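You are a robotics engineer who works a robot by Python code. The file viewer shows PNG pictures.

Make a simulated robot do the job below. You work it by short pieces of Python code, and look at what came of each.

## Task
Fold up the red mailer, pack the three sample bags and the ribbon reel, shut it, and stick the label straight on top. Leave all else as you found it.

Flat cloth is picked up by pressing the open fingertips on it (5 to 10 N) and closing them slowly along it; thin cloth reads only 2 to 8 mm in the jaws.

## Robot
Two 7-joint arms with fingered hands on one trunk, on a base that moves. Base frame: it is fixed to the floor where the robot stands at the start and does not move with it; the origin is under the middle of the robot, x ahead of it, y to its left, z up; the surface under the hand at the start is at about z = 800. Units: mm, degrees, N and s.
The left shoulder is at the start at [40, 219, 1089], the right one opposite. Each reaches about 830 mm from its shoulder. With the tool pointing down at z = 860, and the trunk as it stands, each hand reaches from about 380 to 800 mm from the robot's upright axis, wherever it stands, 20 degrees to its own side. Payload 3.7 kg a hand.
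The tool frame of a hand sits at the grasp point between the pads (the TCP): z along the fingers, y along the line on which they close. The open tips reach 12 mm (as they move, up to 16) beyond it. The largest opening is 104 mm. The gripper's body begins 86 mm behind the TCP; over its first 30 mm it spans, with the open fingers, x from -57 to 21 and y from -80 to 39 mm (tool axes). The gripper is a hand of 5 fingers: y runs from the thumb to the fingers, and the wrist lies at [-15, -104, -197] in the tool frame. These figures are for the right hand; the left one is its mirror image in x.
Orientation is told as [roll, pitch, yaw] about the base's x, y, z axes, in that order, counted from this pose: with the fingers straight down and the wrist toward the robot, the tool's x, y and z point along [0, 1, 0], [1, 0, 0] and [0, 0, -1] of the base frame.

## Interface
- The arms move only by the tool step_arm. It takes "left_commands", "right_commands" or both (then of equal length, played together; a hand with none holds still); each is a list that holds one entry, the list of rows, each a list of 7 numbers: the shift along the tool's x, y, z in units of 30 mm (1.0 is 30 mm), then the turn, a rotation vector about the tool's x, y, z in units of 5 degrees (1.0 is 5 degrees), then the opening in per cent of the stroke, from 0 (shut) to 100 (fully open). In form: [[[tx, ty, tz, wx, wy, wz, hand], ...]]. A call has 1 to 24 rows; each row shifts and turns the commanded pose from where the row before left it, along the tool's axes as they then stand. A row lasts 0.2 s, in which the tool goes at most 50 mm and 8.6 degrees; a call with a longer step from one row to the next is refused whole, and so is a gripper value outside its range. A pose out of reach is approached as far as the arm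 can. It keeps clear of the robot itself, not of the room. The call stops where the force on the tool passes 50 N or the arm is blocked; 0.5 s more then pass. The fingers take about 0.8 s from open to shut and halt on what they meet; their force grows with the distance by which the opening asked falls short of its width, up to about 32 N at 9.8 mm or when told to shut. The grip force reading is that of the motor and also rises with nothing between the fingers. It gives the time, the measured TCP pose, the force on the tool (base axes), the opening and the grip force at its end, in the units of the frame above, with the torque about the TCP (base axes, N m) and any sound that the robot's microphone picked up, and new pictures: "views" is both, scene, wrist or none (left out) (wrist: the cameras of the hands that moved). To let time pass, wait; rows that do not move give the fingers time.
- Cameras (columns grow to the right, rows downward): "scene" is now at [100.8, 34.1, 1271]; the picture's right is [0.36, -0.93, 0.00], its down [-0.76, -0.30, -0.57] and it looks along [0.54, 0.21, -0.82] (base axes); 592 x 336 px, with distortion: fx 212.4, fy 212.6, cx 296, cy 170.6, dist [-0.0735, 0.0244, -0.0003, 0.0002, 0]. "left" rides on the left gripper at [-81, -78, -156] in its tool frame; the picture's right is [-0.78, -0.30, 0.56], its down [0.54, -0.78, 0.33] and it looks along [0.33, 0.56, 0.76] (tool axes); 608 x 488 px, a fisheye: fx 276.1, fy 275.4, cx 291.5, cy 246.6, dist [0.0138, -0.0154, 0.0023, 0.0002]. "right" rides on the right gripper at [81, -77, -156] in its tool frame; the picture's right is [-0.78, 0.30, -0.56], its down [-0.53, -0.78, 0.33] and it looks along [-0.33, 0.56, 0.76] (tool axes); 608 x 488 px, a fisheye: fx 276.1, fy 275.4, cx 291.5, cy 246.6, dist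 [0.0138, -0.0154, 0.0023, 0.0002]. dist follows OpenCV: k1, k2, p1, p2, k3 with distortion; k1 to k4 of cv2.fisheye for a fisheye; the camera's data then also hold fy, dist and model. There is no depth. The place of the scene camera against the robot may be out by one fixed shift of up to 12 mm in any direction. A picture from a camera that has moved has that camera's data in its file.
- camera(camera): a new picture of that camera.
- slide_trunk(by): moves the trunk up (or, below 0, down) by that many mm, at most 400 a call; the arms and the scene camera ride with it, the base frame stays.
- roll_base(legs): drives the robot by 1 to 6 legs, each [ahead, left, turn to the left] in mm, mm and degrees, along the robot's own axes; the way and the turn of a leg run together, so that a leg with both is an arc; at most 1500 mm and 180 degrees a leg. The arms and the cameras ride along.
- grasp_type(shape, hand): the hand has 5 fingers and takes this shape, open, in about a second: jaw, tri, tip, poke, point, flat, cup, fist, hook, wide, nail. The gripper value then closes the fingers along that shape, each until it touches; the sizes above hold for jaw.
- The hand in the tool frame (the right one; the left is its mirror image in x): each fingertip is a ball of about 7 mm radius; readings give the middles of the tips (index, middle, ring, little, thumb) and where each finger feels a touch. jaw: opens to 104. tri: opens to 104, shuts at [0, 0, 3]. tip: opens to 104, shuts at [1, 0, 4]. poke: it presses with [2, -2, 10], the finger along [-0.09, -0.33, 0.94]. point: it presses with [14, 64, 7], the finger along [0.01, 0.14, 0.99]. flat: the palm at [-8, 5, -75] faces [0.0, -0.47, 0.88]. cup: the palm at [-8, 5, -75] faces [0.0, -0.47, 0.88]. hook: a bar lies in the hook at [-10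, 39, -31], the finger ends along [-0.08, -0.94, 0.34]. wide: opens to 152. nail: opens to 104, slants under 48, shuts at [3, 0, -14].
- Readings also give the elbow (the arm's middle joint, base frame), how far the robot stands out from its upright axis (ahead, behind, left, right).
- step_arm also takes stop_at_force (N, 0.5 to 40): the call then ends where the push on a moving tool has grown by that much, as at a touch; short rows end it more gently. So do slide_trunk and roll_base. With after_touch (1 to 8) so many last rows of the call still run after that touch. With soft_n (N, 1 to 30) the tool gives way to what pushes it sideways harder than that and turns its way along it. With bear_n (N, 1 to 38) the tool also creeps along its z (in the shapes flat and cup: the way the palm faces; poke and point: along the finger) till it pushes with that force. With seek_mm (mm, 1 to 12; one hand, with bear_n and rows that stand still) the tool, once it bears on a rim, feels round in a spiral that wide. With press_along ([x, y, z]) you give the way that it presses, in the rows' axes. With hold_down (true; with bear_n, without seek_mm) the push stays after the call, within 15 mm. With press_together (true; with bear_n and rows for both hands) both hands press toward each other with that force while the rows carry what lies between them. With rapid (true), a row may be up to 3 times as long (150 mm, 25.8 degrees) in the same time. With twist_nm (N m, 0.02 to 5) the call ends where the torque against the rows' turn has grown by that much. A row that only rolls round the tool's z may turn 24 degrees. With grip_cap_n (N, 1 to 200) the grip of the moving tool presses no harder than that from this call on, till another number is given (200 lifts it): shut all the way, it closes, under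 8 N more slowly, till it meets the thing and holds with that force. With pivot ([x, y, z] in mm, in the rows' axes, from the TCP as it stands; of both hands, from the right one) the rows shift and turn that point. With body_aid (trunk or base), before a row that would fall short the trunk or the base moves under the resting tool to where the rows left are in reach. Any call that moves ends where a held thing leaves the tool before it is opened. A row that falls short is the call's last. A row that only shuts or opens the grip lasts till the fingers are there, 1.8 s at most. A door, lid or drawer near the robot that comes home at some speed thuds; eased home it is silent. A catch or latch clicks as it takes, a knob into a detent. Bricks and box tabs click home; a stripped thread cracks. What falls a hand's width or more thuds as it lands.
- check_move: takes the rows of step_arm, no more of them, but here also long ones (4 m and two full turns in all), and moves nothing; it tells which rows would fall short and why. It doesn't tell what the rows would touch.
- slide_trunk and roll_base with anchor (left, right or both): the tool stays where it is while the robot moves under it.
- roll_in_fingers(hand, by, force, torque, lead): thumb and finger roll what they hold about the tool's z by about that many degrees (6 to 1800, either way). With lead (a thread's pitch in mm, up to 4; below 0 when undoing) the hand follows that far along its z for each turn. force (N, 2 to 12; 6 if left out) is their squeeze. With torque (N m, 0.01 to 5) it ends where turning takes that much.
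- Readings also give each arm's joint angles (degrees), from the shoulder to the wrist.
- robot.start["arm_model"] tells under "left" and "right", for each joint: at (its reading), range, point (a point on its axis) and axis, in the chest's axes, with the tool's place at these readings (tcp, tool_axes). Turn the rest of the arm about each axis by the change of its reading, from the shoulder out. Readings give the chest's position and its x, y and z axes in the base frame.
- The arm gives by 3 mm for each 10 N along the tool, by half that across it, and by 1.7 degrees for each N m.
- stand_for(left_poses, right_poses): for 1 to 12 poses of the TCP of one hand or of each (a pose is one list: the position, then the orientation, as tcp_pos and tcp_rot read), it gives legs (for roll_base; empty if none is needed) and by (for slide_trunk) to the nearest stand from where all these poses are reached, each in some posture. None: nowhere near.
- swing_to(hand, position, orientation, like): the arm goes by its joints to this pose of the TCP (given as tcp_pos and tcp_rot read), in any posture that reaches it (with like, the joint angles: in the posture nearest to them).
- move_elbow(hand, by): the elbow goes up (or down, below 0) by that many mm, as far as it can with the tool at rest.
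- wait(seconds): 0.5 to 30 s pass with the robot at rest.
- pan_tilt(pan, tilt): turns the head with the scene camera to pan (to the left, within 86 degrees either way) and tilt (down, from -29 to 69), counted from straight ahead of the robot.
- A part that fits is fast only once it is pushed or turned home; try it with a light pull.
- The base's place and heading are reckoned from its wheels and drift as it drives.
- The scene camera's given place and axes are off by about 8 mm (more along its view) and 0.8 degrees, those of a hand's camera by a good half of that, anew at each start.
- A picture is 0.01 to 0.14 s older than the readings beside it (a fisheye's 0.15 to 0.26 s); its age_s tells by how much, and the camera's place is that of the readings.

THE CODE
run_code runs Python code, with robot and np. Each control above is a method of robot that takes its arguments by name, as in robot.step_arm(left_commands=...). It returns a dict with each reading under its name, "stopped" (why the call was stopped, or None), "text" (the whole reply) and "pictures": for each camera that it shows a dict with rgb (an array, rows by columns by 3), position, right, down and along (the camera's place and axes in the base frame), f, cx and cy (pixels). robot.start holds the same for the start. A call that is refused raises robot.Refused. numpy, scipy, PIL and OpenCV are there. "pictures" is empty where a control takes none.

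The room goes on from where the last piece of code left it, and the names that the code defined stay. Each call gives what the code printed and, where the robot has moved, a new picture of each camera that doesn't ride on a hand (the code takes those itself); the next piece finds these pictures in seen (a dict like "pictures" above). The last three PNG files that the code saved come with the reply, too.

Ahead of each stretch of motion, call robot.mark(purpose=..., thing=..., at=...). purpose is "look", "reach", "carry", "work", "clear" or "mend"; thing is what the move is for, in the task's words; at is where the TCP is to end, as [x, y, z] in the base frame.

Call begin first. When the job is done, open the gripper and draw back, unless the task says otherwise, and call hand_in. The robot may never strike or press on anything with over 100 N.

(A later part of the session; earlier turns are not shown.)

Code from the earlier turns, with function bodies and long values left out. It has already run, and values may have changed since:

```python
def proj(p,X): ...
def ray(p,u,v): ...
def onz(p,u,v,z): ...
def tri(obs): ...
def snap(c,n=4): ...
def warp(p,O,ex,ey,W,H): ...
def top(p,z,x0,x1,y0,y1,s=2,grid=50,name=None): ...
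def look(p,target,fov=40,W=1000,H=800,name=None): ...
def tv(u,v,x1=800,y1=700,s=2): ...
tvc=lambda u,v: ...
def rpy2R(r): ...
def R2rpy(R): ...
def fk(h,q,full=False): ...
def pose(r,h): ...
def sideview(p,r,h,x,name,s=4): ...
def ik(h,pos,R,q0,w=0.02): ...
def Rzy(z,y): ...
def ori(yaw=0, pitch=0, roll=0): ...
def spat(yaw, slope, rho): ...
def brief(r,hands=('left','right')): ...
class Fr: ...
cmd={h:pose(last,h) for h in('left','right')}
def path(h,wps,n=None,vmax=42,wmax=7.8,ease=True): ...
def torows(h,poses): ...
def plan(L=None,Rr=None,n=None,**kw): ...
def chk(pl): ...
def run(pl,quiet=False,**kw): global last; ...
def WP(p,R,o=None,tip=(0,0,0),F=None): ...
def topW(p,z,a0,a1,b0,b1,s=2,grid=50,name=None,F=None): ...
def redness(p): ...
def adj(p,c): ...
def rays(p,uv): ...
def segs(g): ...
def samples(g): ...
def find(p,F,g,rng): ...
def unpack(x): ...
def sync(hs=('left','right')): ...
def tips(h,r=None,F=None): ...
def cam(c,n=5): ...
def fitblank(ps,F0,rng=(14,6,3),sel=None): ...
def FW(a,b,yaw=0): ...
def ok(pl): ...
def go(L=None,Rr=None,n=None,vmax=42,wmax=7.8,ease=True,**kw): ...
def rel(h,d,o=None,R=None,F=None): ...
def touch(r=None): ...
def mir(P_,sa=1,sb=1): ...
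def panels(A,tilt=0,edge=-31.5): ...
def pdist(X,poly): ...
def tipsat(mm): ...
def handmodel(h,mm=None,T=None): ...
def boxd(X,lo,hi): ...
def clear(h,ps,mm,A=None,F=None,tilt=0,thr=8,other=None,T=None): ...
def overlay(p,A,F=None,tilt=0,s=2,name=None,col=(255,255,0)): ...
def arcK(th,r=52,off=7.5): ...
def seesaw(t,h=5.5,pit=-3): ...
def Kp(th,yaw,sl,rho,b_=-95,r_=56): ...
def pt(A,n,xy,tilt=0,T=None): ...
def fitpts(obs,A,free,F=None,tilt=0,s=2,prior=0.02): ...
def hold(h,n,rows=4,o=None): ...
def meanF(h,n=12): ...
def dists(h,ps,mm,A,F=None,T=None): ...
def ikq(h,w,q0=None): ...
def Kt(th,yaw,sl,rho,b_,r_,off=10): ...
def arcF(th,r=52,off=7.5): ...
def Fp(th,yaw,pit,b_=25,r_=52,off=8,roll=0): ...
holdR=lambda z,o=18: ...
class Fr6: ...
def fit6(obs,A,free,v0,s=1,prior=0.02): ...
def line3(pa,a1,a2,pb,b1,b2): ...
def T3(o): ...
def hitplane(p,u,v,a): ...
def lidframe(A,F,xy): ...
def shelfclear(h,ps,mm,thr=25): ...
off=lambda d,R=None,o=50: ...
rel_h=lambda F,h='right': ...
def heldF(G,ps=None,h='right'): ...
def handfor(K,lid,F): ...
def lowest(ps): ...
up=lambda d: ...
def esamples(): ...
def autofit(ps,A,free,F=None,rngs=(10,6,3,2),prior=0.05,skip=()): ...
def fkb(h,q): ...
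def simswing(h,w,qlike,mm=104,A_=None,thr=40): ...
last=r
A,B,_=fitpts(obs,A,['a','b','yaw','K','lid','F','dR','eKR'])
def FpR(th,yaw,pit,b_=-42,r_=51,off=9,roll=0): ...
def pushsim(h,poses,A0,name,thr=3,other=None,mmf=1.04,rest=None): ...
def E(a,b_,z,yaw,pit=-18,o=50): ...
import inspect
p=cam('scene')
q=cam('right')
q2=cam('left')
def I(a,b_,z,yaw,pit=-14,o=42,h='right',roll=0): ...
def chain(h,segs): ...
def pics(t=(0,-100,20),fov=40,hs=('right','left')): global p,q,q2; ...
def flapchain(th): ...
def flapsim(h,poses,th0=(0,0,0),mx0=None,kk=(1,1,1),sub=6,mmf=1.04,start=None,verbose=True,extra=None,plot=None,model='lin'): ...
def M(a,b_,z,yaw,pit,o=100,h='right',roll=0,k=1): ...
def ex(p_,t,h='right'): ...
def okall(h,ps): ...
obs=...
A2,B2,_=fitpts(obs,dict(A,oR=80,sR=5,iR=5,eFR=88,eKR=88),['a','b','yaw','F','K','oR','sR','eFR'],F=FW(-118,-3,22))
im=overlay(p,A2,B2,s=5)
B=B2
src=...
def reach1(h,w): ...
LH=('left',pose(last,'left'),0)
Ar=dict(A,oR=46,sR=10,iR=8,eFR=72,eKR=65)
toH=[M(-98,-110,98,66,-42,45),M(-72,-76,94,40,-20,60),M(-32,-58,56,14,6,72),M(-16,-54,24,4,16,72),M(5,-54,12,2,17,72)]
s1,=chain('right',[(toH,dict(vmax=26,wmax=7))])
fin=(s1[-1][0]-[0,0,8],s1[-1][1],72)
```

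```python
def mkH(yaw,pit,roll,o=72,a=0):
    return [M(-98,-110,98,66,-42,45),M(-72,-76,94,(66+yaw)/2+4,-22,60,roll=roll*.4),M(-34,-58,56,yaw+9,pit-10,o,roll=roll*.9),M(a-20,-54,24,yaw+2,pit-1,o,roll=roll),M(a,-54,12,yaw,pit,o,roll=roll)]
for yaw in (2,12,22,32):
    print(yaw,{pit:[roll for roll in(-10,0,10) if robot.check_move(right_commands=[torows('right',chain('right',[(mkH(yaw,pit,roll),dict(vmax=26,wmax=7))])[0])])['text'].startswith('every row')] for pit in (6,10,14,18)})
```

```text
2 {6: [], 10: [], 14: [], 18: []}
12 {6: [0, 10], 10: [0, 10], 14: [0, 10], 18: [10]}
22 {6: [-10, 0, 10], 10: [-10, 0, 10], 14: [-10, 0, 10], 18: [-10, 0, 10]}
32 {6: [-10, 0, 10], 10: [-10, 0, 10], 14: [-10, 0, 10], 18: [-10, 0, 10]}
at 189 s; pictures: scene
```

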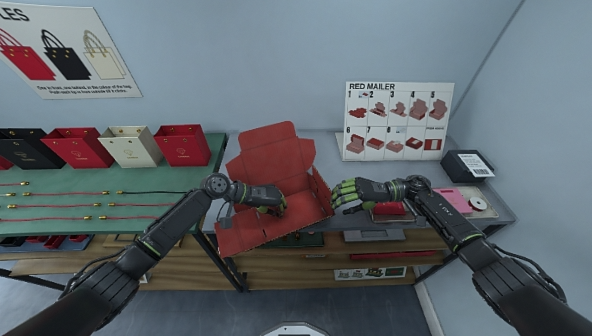

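```python
toH=[M(-98,-110,98,66,-42,45),M(-74,-76,94,48,-22,60),M(-38,-54,56,31,2,72),M(-24,-48,26,24,11,72),M(-5,-48,13,22,12,72)]
s1,=chain('right',[(toH,dict(vmax=24,wmax=7))]);print(len(s1));assert ok({'right':s1})
for p_ in s1: print(np.round(B.inv(p_[0]+p_[1]@tipsat(p_[2]*1.04)[1])),np.round(B.inv(p_[0]+p_[1]@tipsat(p_[2]*1.04)[4])),clear('right',p_,p_[2]*1.04,Ar,thr=12,other=LH))
fin=(s1[-1][0]-[0,0,8],s1[-1][1],72)
A1=pushsim('right',s1[-6:]+[fin],Ar,'F',other=LH,thr=8)
if A1['F']<=90:
    robot.mark(purpose='reach',thing='red mailer: hold base and front wall',at=[float(v) for v in s1[-1][0]])
    r=run({'right':s1})
    print(np.round(tips('right',F=B),1))
    pics((0,0,30),55)
```

```text
16
[ -75. -106.   93.] [-100. -142.   52.] 
[ -95. -110.   97.] [-122. -147.   57.] 
[ -97. -108.   98.] [-129. -148.   59.] 
[ -94. -102.   98.] [-131. -144.   61.] 
[-88. -94.  97.] [-131. -138.   63.] 
[-82. -85.  96.] [-131. -130.   65.] 
[-75. -77.  94.] [-130. -123.   67.] 
[-69. -71.  91.] [-130. -117.   68.] 
[-62. -67.  85.] [-129. -111.   68.] 
[-55. -63.  78.] [-127. -106.   67.] 
[-48. -59.  69.] [-124.  -99.   65.] 
[-40. -55.  59.] [-121.  -93.   62.] 
[-34. -52.  47.] [-117.  -84.   57.] 
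[-26. -49.  30.] [-110.  -76.   47.] F:thb 9
[-14. -47.  18.] [-98. -71.  38.] base:mid 11, F:thb -5
[ -5. -48.  13.] [-90. -70.  33.] table:mid 8, base:mid 6, F:thb -8
66 [] 66 [] 66 [] 66 [] 74*thb [] 84*thb [base:mid 6] 86*thb [table:mid 0, base:mid -2]
right W [-134.9  -68.5   25. ] err [-0.6  2.5 -1.4] 0.7 F [-0.3 -0.1  1.6] open 76.1 grip 0.1
time: 192.8 | left_still pressing with: 22 | right_touch: [-, -, -, -, [-2.2, -41.1, -27.4]] | right joints allow a turn about the tool's z of: [0.0, -110.0]
[[-11.1 -29.9  11.9]
 [ -4.6 -46.1  11. ]
 [  1.8 -60.5  14.1]
 [  9.3 -73.7  27.3]
 [-91.2 -68.4  32.5]]
at 193 s; pictures: scene, z.png, r.png, l.png
```

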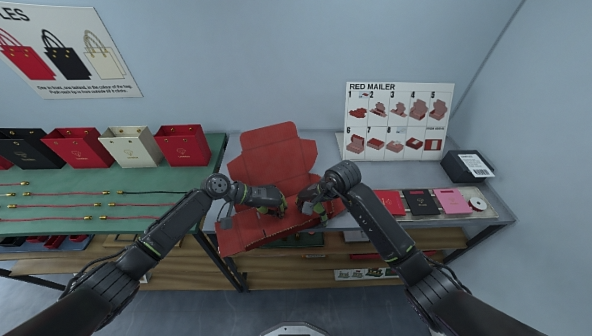

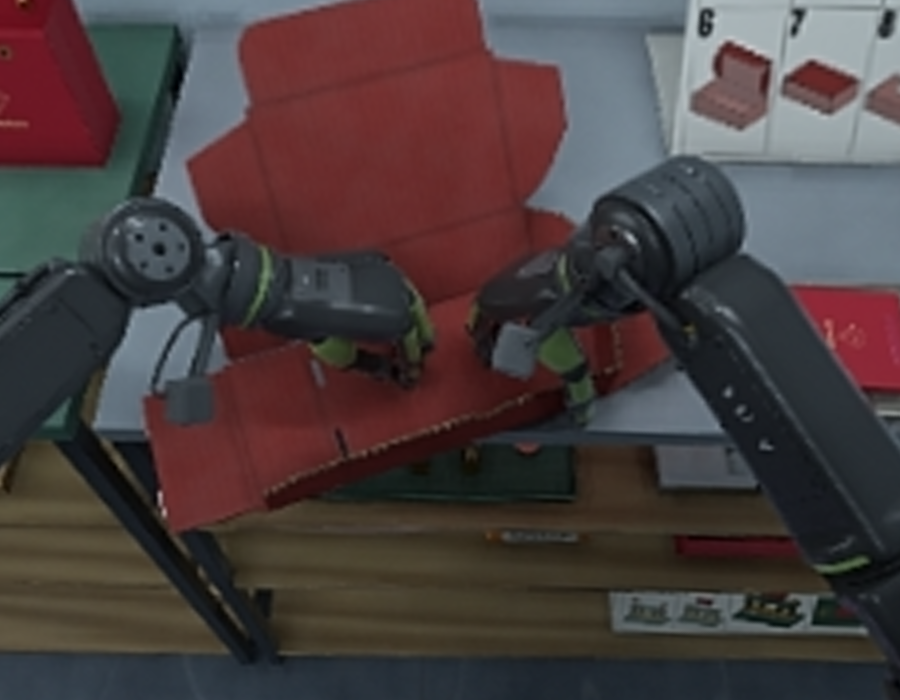

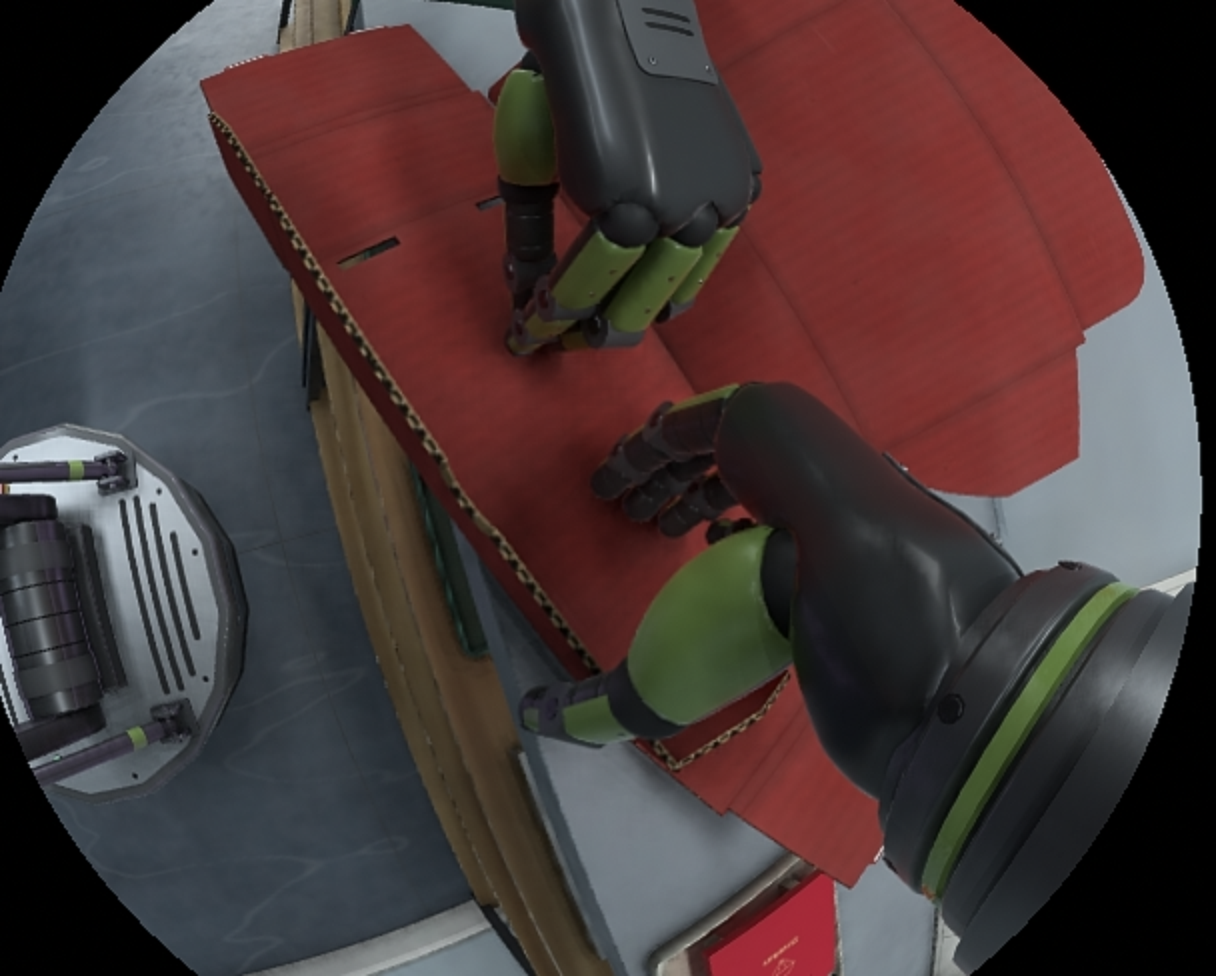

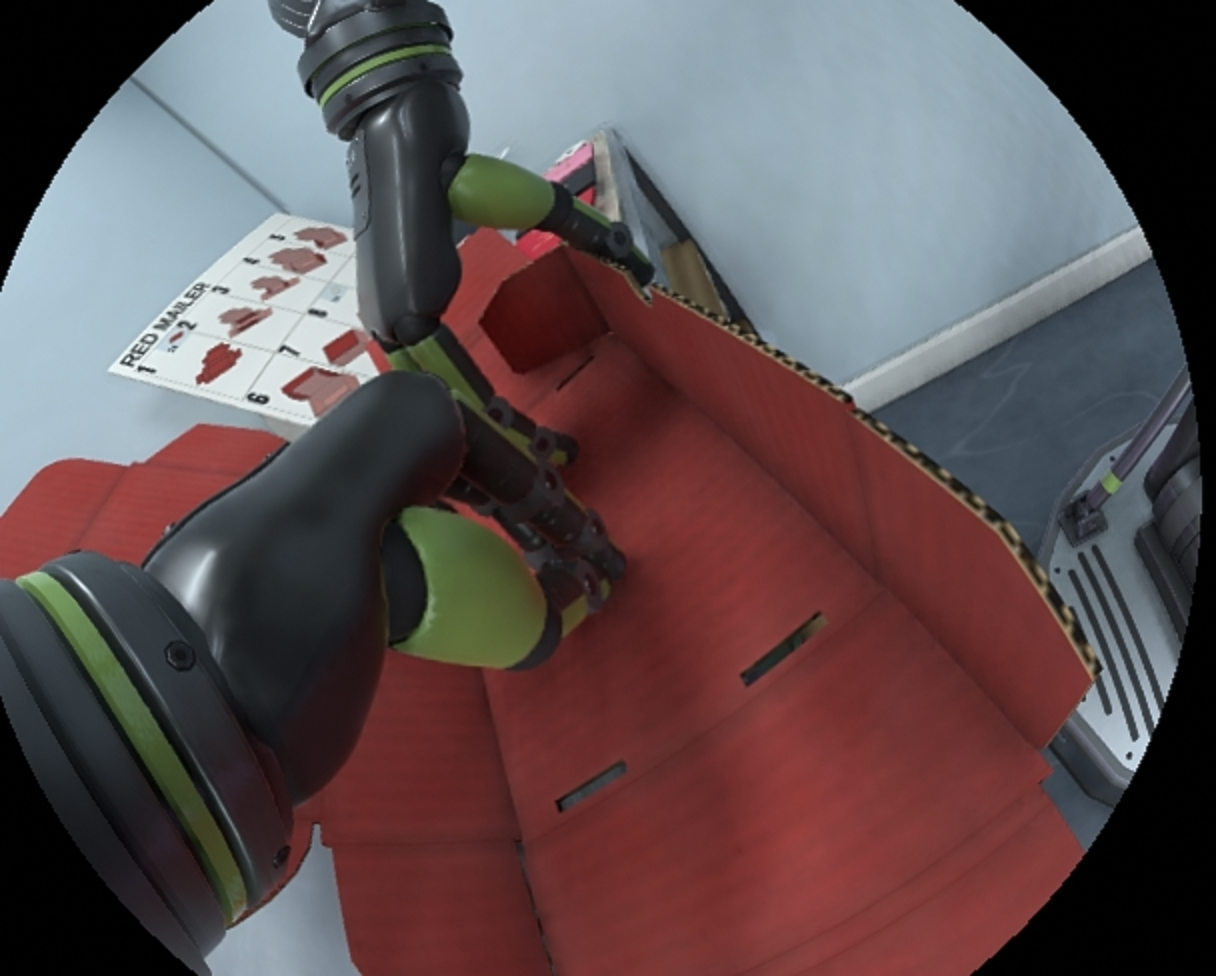

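```python
obs=[(q2,'base',(35,101.5),591,787),(q2,'base',(-35,101.5),784,649),(q2,'base',(-66.5,-105),610,335),(q2,'F',(-129.5,-105),564,243),(q2,'F',(-129.5,105),851,404),
 (q2,'eFL',(-111.5,167),1096,673),(q2,'oL',(-67.5,171.5),1050,772),(q2,'dR',(233,-152),197,425),
 (q,'base',(-35,101.5),369,252),(q,'F',(-129.5,-105),677,768),(q,'oR',(-67.5,-171.5),722,814),(q,'iR',(-61,-239),851,888),(q,'iL',(-61,239),201,82),(q,'iL',(61,239),409,25),(q,'dR',(233,-152),1079,457),(q,'lid',(259,-97.5),1084,341)]
A2,B2,_=fitpts(obs,Ar,['a','b','yaw','F','K','lid','oR','sR'])
im=overlay(q2,A2,B2,s=2,name='a.png')
im=overlay(q,A2,B2,s=2,name='b.png')
```

```text
{'a': -109.5, 'b': -2.9, 'yaw': 21.7, 'F': 78.0, 'K': 63.4, 'lid': -6.3, 'oR': 42.5, 'sR': -14.4} res [2.2 2.3 1.3 3.4 4.5 1.7 0.8 0.8 5.5 6.  0.7 0.4 7.1 5.3 1.1 1.2]
at 193 s; pictures: a.png, b.png
```

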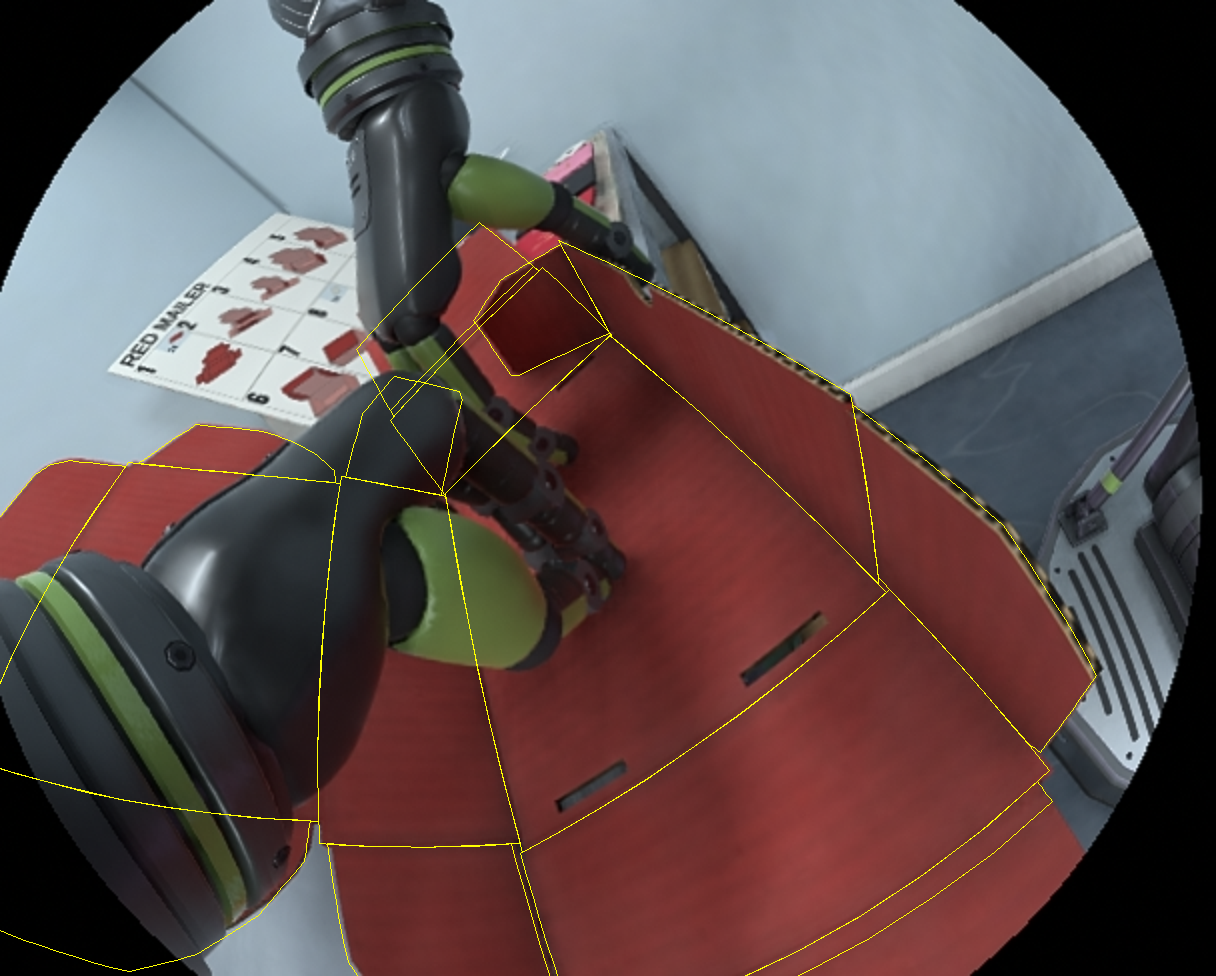

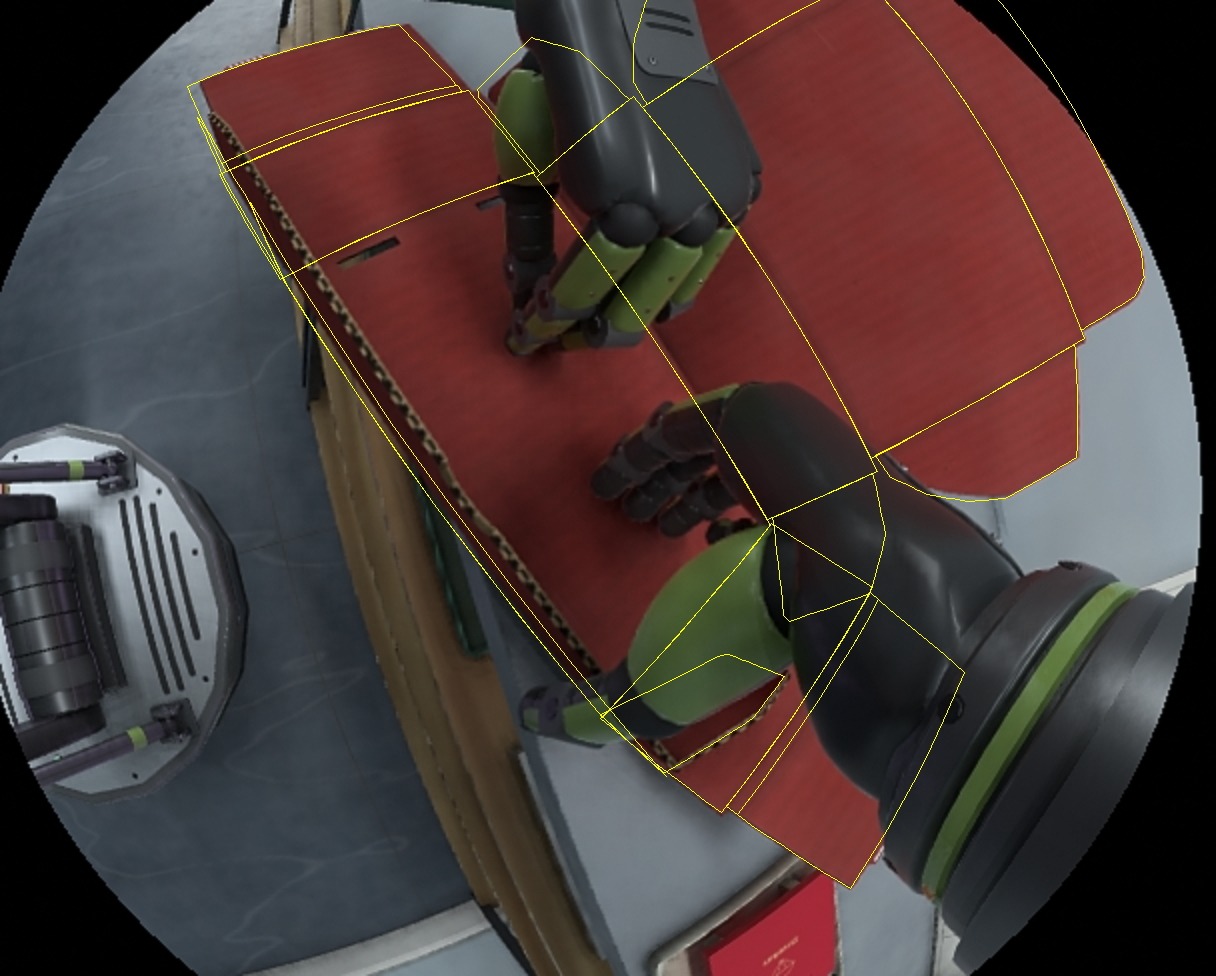

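```python
B=B2;A.update(A2);A.update(oR=43,sR=-3,iR=-3,eFR=72,eKR=65)
def touchB(h):
    pp,R=pose(last,h);return [None if (t is None or isinstance(t,str)) else np.round(B.inv(pp+R@np.array(t,float)),1) for t in (last.get(h+'_touch') or [])]
print(last.get('right_touch'));print(touchB('right'))
c=touchB('right')[4];da=-71.5-c[0]-2.0;print(da)
assert 2<da<12
w=rel('right',[da,-2,-3],F=B)
robot.mark(purpose='work',thing='red mailer: hold base and front wall',at=[float(v) for v in w[0]])
go(None,[w],n=3)
r=hold('right',20,rows=6)
print(np.round(tips('right',F=B),1),touchB('right'))
pics((0,0,30),55)
```

```text
[None, None, None, None, [-2.2, -41.1, -27.4]]
[None, None, None, None, array([-78.6, -66.5,  60.8])]
5.099999999999994
right W [-129.2  -68.9   21. ] err [-0.4  2.1 -2.4] 0.5 F [-2.6 -1.   3. ] open 76.8 grip 0.0
time: 193.9 | left_still pressing with: 22 | right_touch: [-, -, -, -, [-1.0, -40.1, -32.0]] | right joints allow a turn about the tool's z of: [0.0, -100.0]
right W [-127.6  -67.9   20.2] err [ 1.2  3.1 -3.2] 1.4 F [-7.  -3.  20.9] open 74.0 grip 0.0
time: 195.6 | left_mean force: [5.83, 0.35, 20.93] | left_still pressing with: 22 | right_mean force: [-4.92, -2.5, 16.26] | right_still pressing with: 20 | right_touch: [[10.6, 45.9, 12.1], [-7.8, 42.7, 11.8], -, -, [-0.7, -39.9, -35.1]] | right joints allow a turn about the tool's z of: [0.0, -100.0]
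[[ -4.8 -33.    9.1]
 [  1.8 -48.2   8. ]
 [  9.3 -62.6  11. ]
 [ 16.3 -76.   25.1]
 [-82.8 -71.1  26.1]] [array([ -5.1, -27.7,  -0.2]), array([ -1. , -45.9,   0.8]), None, None, array([-70.9, -66.6,  62. ])]
at 196 s; pictures: scene, z.png, r.png, l.png
```

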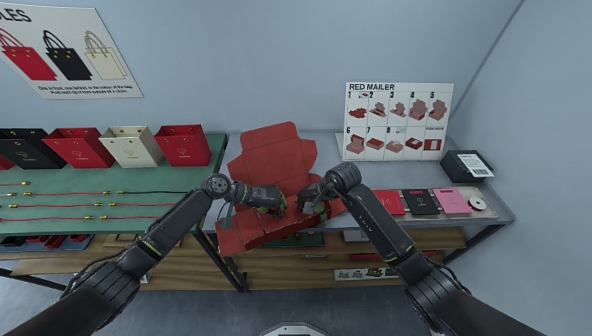

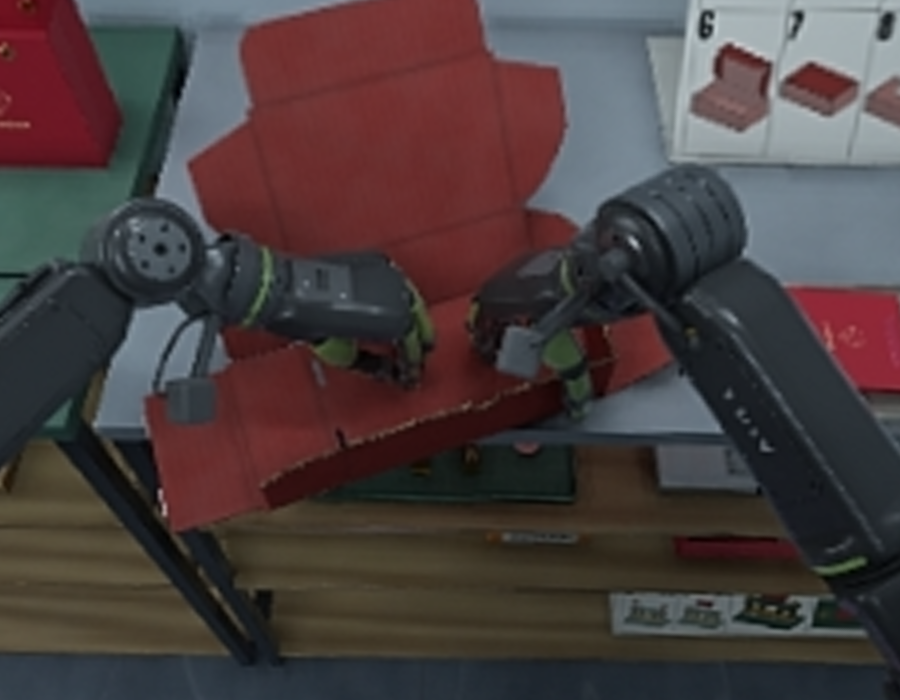

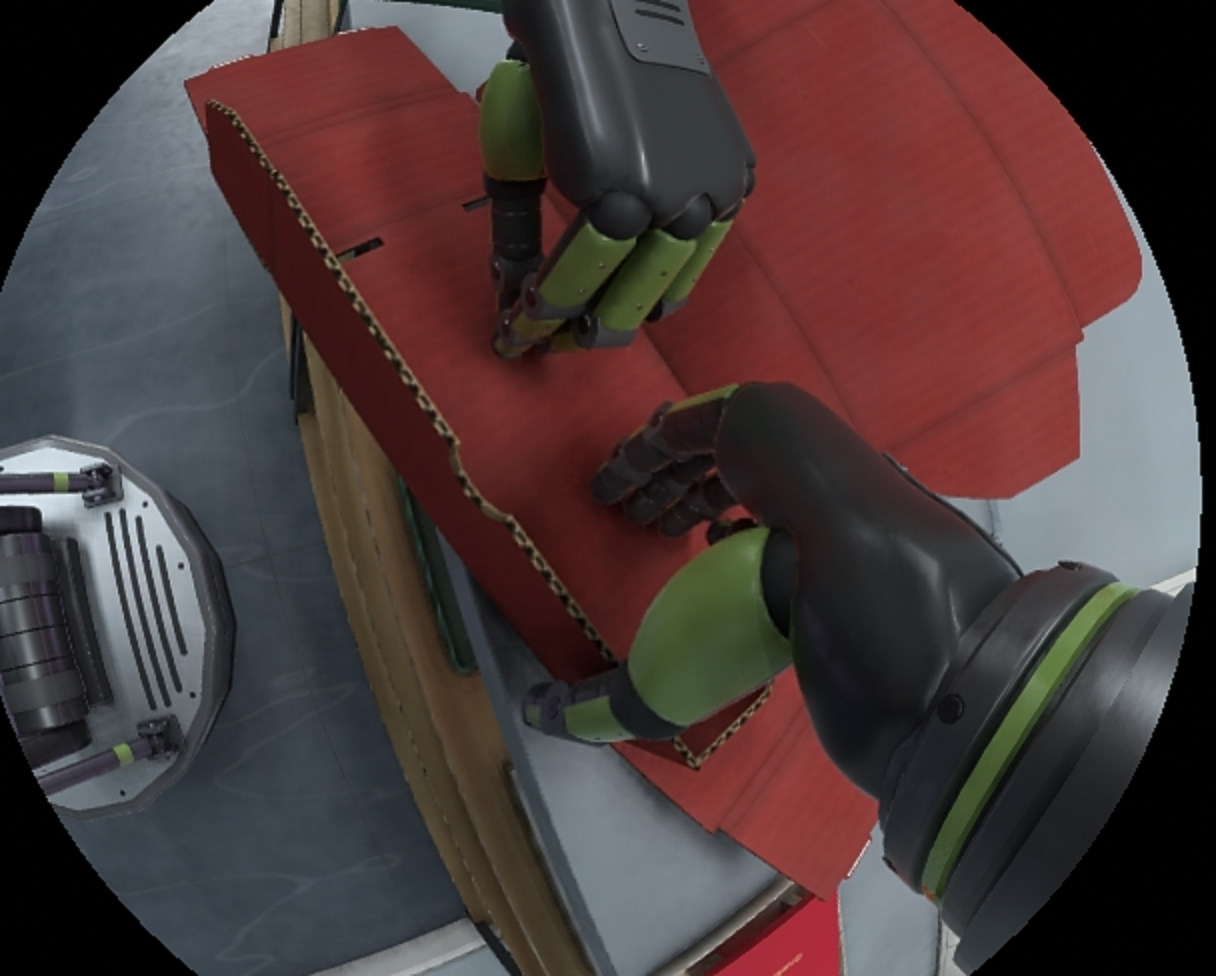

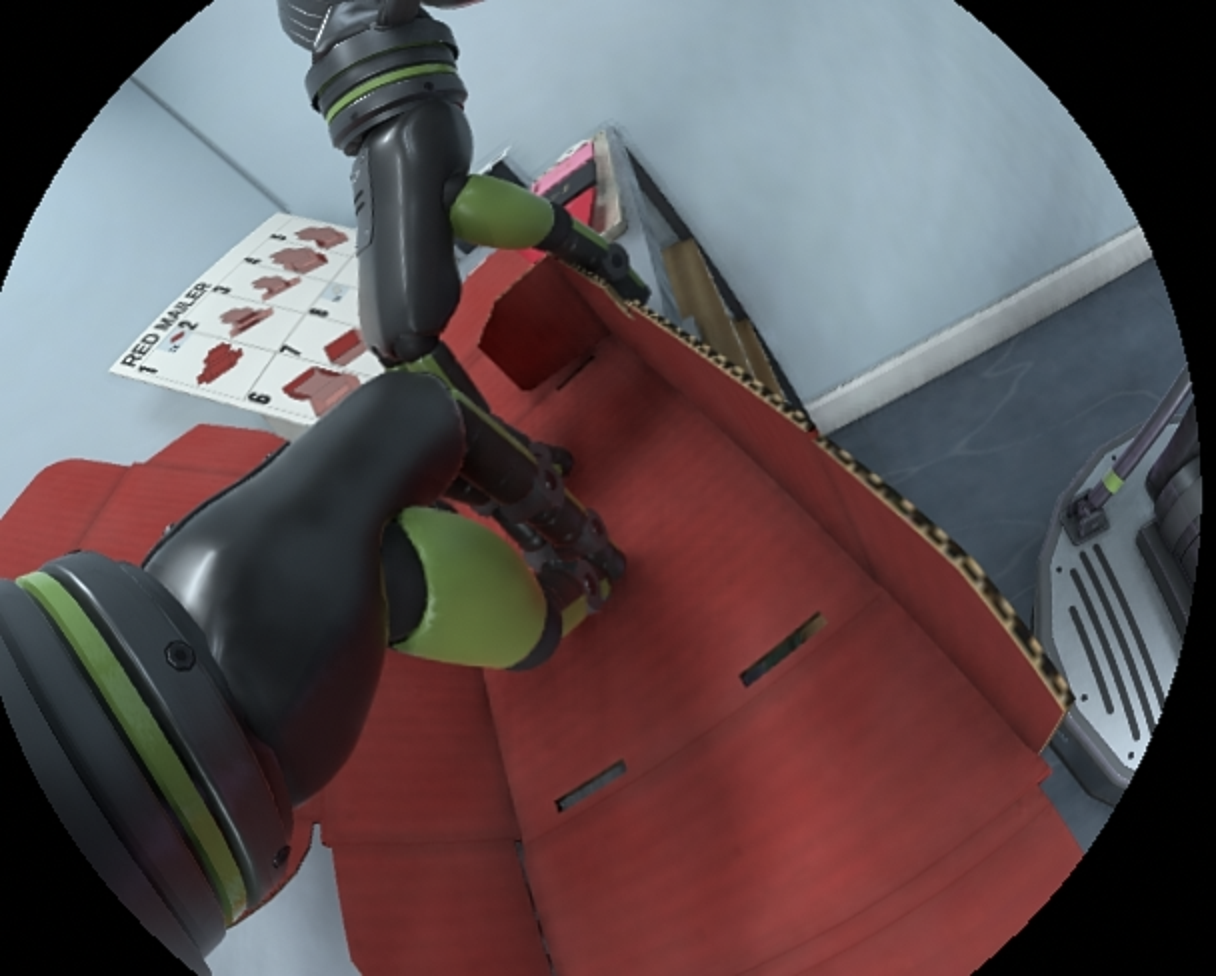

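```python
A['F']=87
RH=('right',pose(last,'right'),74)
def ML(a,b_,z,yaw,pit,o,k=1,roll=0): return M(a,b_,z,yaw,pit,o,'left',roll,k)
def show(h,ps,A_,other,thr=10,k=1):
    for p_ in ps:
        T=tipsat(p_[2]*1.04)*([-1,1,1] if h=='left' else 1)
        print(np.round(B.inv(p_[0]+p_[1]@T[k])),np.round(B.inv(p_[0]+p_[1]@T[4])),clear(h,p_,p_[2]*1.04,A_,thr=thr,other=other))
up=[rel('left',[0,4,38],0,F=B)]
toF=[ML(10,75,84,-92,-16,10,2),ML(-50,128,90,-74,-18,26,2),ML(-98,150,72,-58,-20,28,2),ML(-100,150,40,-55,-20,28,2)]
earF=[ML(-60,150,37,-70,-18,28,2),ML(-26,136,37,-82,-18,28,2),ML(-6,110,38,-92,-18,28,2),ML(3,76,39,-100,-18,28,2)]
s0,s1,s2=chain('left',[(up,dict(n=3)),(toF,dict(vmax=30,wmax=7)),(earF,dict(vmax=20,wmax=5.5))])
print(len(s0),len(s1),len(s2),okall('left',s0+s1+s2))
show('left',s0+s1,A,RH,k=2)
pushsim('left',s2,A,'eFL',other=RH,thr=10)
```

```text
3 11 12 True
[30. 34. 26.] [ 7. 53. 18.] 
[30. 35. 38.] [ 7. 55. 31.] 
[30. 36. 51.] [ 7. 56. 44.] 
[27. 44. 60.] [ 4. 65. 52.] 
[19. 62. 77.] [-5. 85. 68.] 
[ 8. 78. 84.] [-19. 103.  74.] 
[-9. 94. 87.] [-37. 121.  75.] 
[-27. 111.  89.] [-59. 140.  75.] 
[-46. 125.  90.] [-81. 155.  74.] 
[-65. 137.  89.] [-103.  164.   72.] 
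[-86. 145.  83.] [-127.  169.   65.] 
[-98. 150.  73.] [-141.  170.   55.] 
[-100.  150.   53.] [-144.  168.   35.] 
[-100.  150.   40.] [-145.  167.   22.] 
0 [] 8*lit [] 20*lit [] 32*lit [] 48*ring [] 62*ring [] 74*mid [] 92*idx [] 112*idx [] 124*idx [] 138*idx [] 142*idx []
at 196 s; pictures: scene
```

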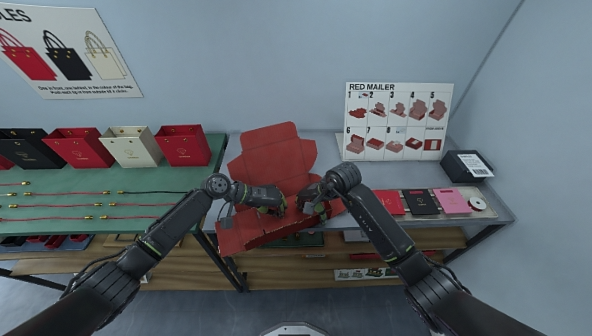

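```python
toF=[ML(10,75,88,-92,-16,10,2),ML(-50,128,94,-74,-18,26,2),ML(-98,150,76,-58,-20,28,2),ML(-100,150,42,-55,-20,28,2)]
s0,s1=chain('left',[(up,dict(n=3)),(toF,dict(vmax=30,wmax=7))])
assert ok({'left':s0+s1})
robot.mark(purpose='reach',thing='red mailer: front left ear',at=[float(v) for v in s1[-1][0]])
r=run({'left':s0+s1});sync(('left',))
print(np.round(tips('left',F=B),1));print(np.round(tips('right',F=B),1),touchB('right'),last['right_ft_force'])
pics((0,60,30),55)
overlay(q,A,B,s=2,name='r.png')
```

```text
left W [-290.6   87.    19.8] err [ -1.6  -1.3 -15.1] 0.7 F [-0.8  0.3  0.5] open 29.0 grip 0.1
time: 199.6 | right_still pressing with: 20 | right_touch: [[9.2, 50.3, 11.4], [-6.8, 44.0, 11.3], -, -, [-1.1, -38.9, -36.3]] | left joints allow a turn about the tool's z of: [290.0, -30.0]
[[-128.1  129.5   22.7]
 [-113.6  139.3   23.1]
 [-101.2  149.3   27.3]
 [ -89.4  159.6   39.6]
 [-145.9  166.5    9.1]]
[[  2.3 -31.3   6.4]
 [  6.4 -46.3   6.9]
 [ 10.8 -61.3  11.5]
 [ 15.9 -74.8  23.2]
 [-78.4 -68.2  23.6]] [array([  3.5, -25.3,  -0.9]), array([  3.8, -42.4,   0.3]), None, None, array([-66.3, -64.7,  61.6])] [-0.3, -1.6, 20.0]
at 200 s; pictures: scene, z.png, l.png, r.png
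```

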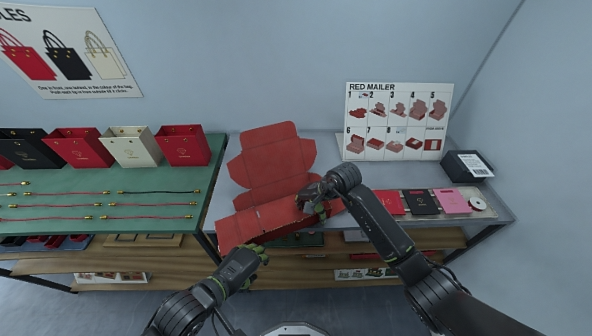

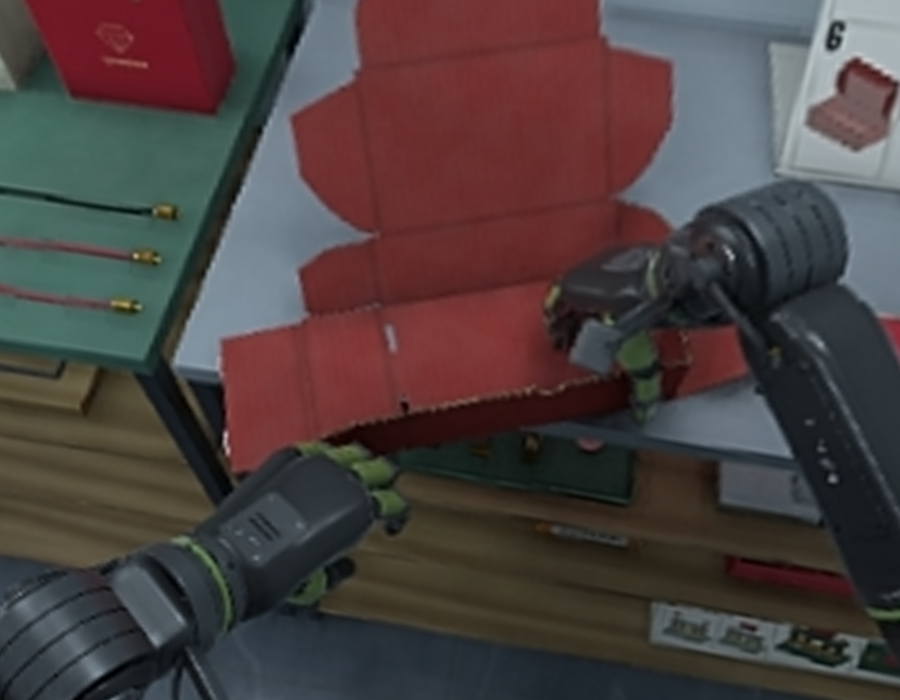

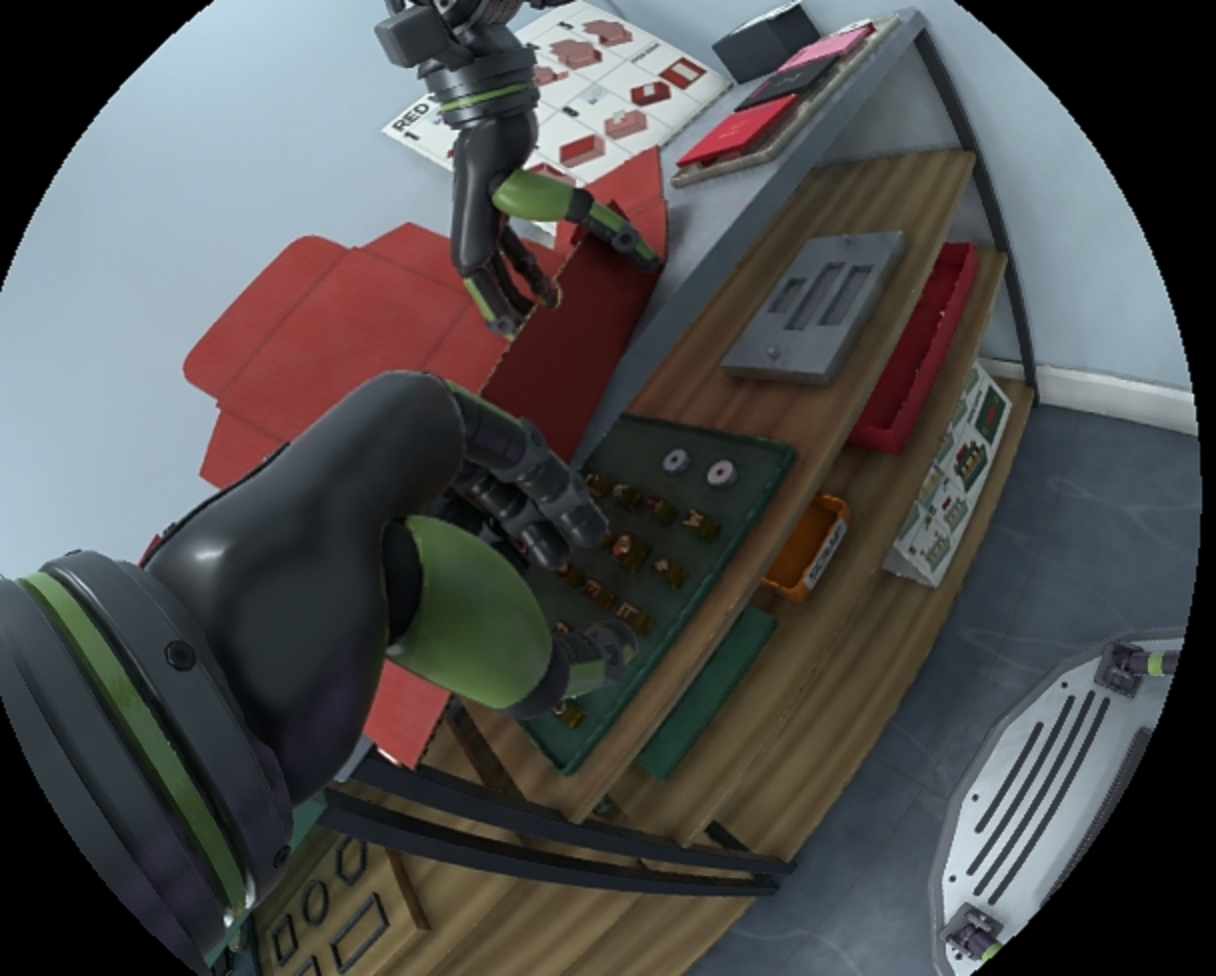

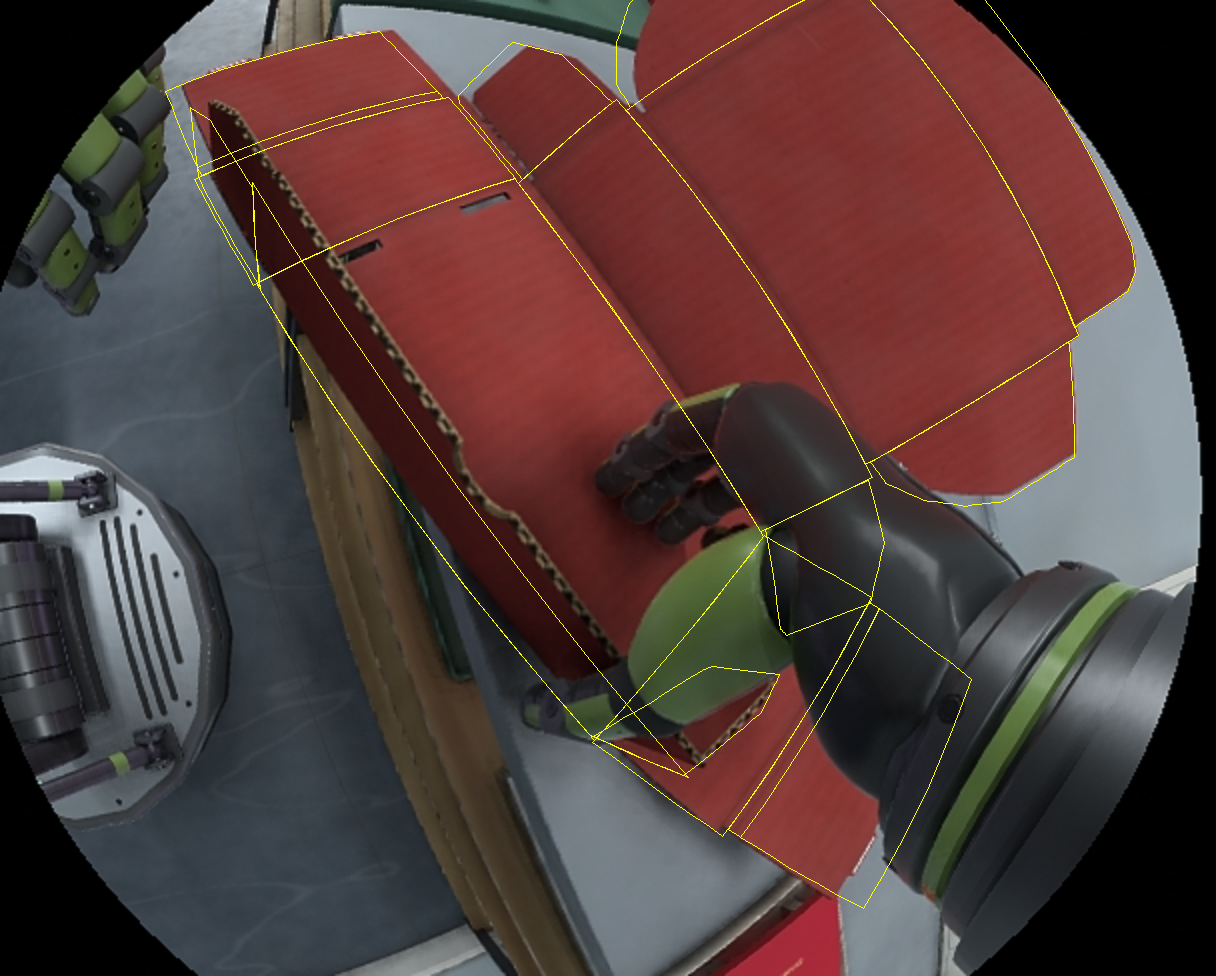

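```python
obs=[(q,'base',(35,101.5),484,202),(q,'iL',(-61,239),184,81),(q,'iL',(61,239),394,29),(q,'F',(-129.5,-105),698,766),(q,'eKL',(72,167),474,92),(q,'eKL',(111.5,167),527,45),(q,'dR',(233,-152),1076,457),(q,'lid',(259,-97.5),1077,337),(q,'eFL',(-111.5,167),210,103),
 (q2,'dR',(233,-152),410,222),(q2,'iR',(-61,-239),659,147),(q2,'oR',(-67.5,-171.5),665,199),(q2,'iL',(-61,239),415,768),(q2,'dL',(233,152),199,476)]
A2,B2,_=fitpts(obs,A,['a','b','yaw','F','K','lid','oR','sR','oL'])
im=overlay(q2,A2,B2,s=2,name='a.png')
im=overlay(q,A2,B2,s=2,name='b.png')
im=overlay(p,A2,B2,s=5);im.crop((1000,560,2050,1360)).save('c.png')
```

```text
{'a': -103.2, 'b': -2.1, 'yaw': 21.0, 'F': 86.2, 'K': 63.1, 'lid': -6.9, 'oR': 25.5, 'sR': 0.5, 'oL': 0.5} res [1.6 1.3 0.4 1.  1.8 0.5 0.8 0.6 0.9 0.6 0.2 0.8 3.2 1.3]
at 200 s; pictures: a.png, b.png, c.png
```

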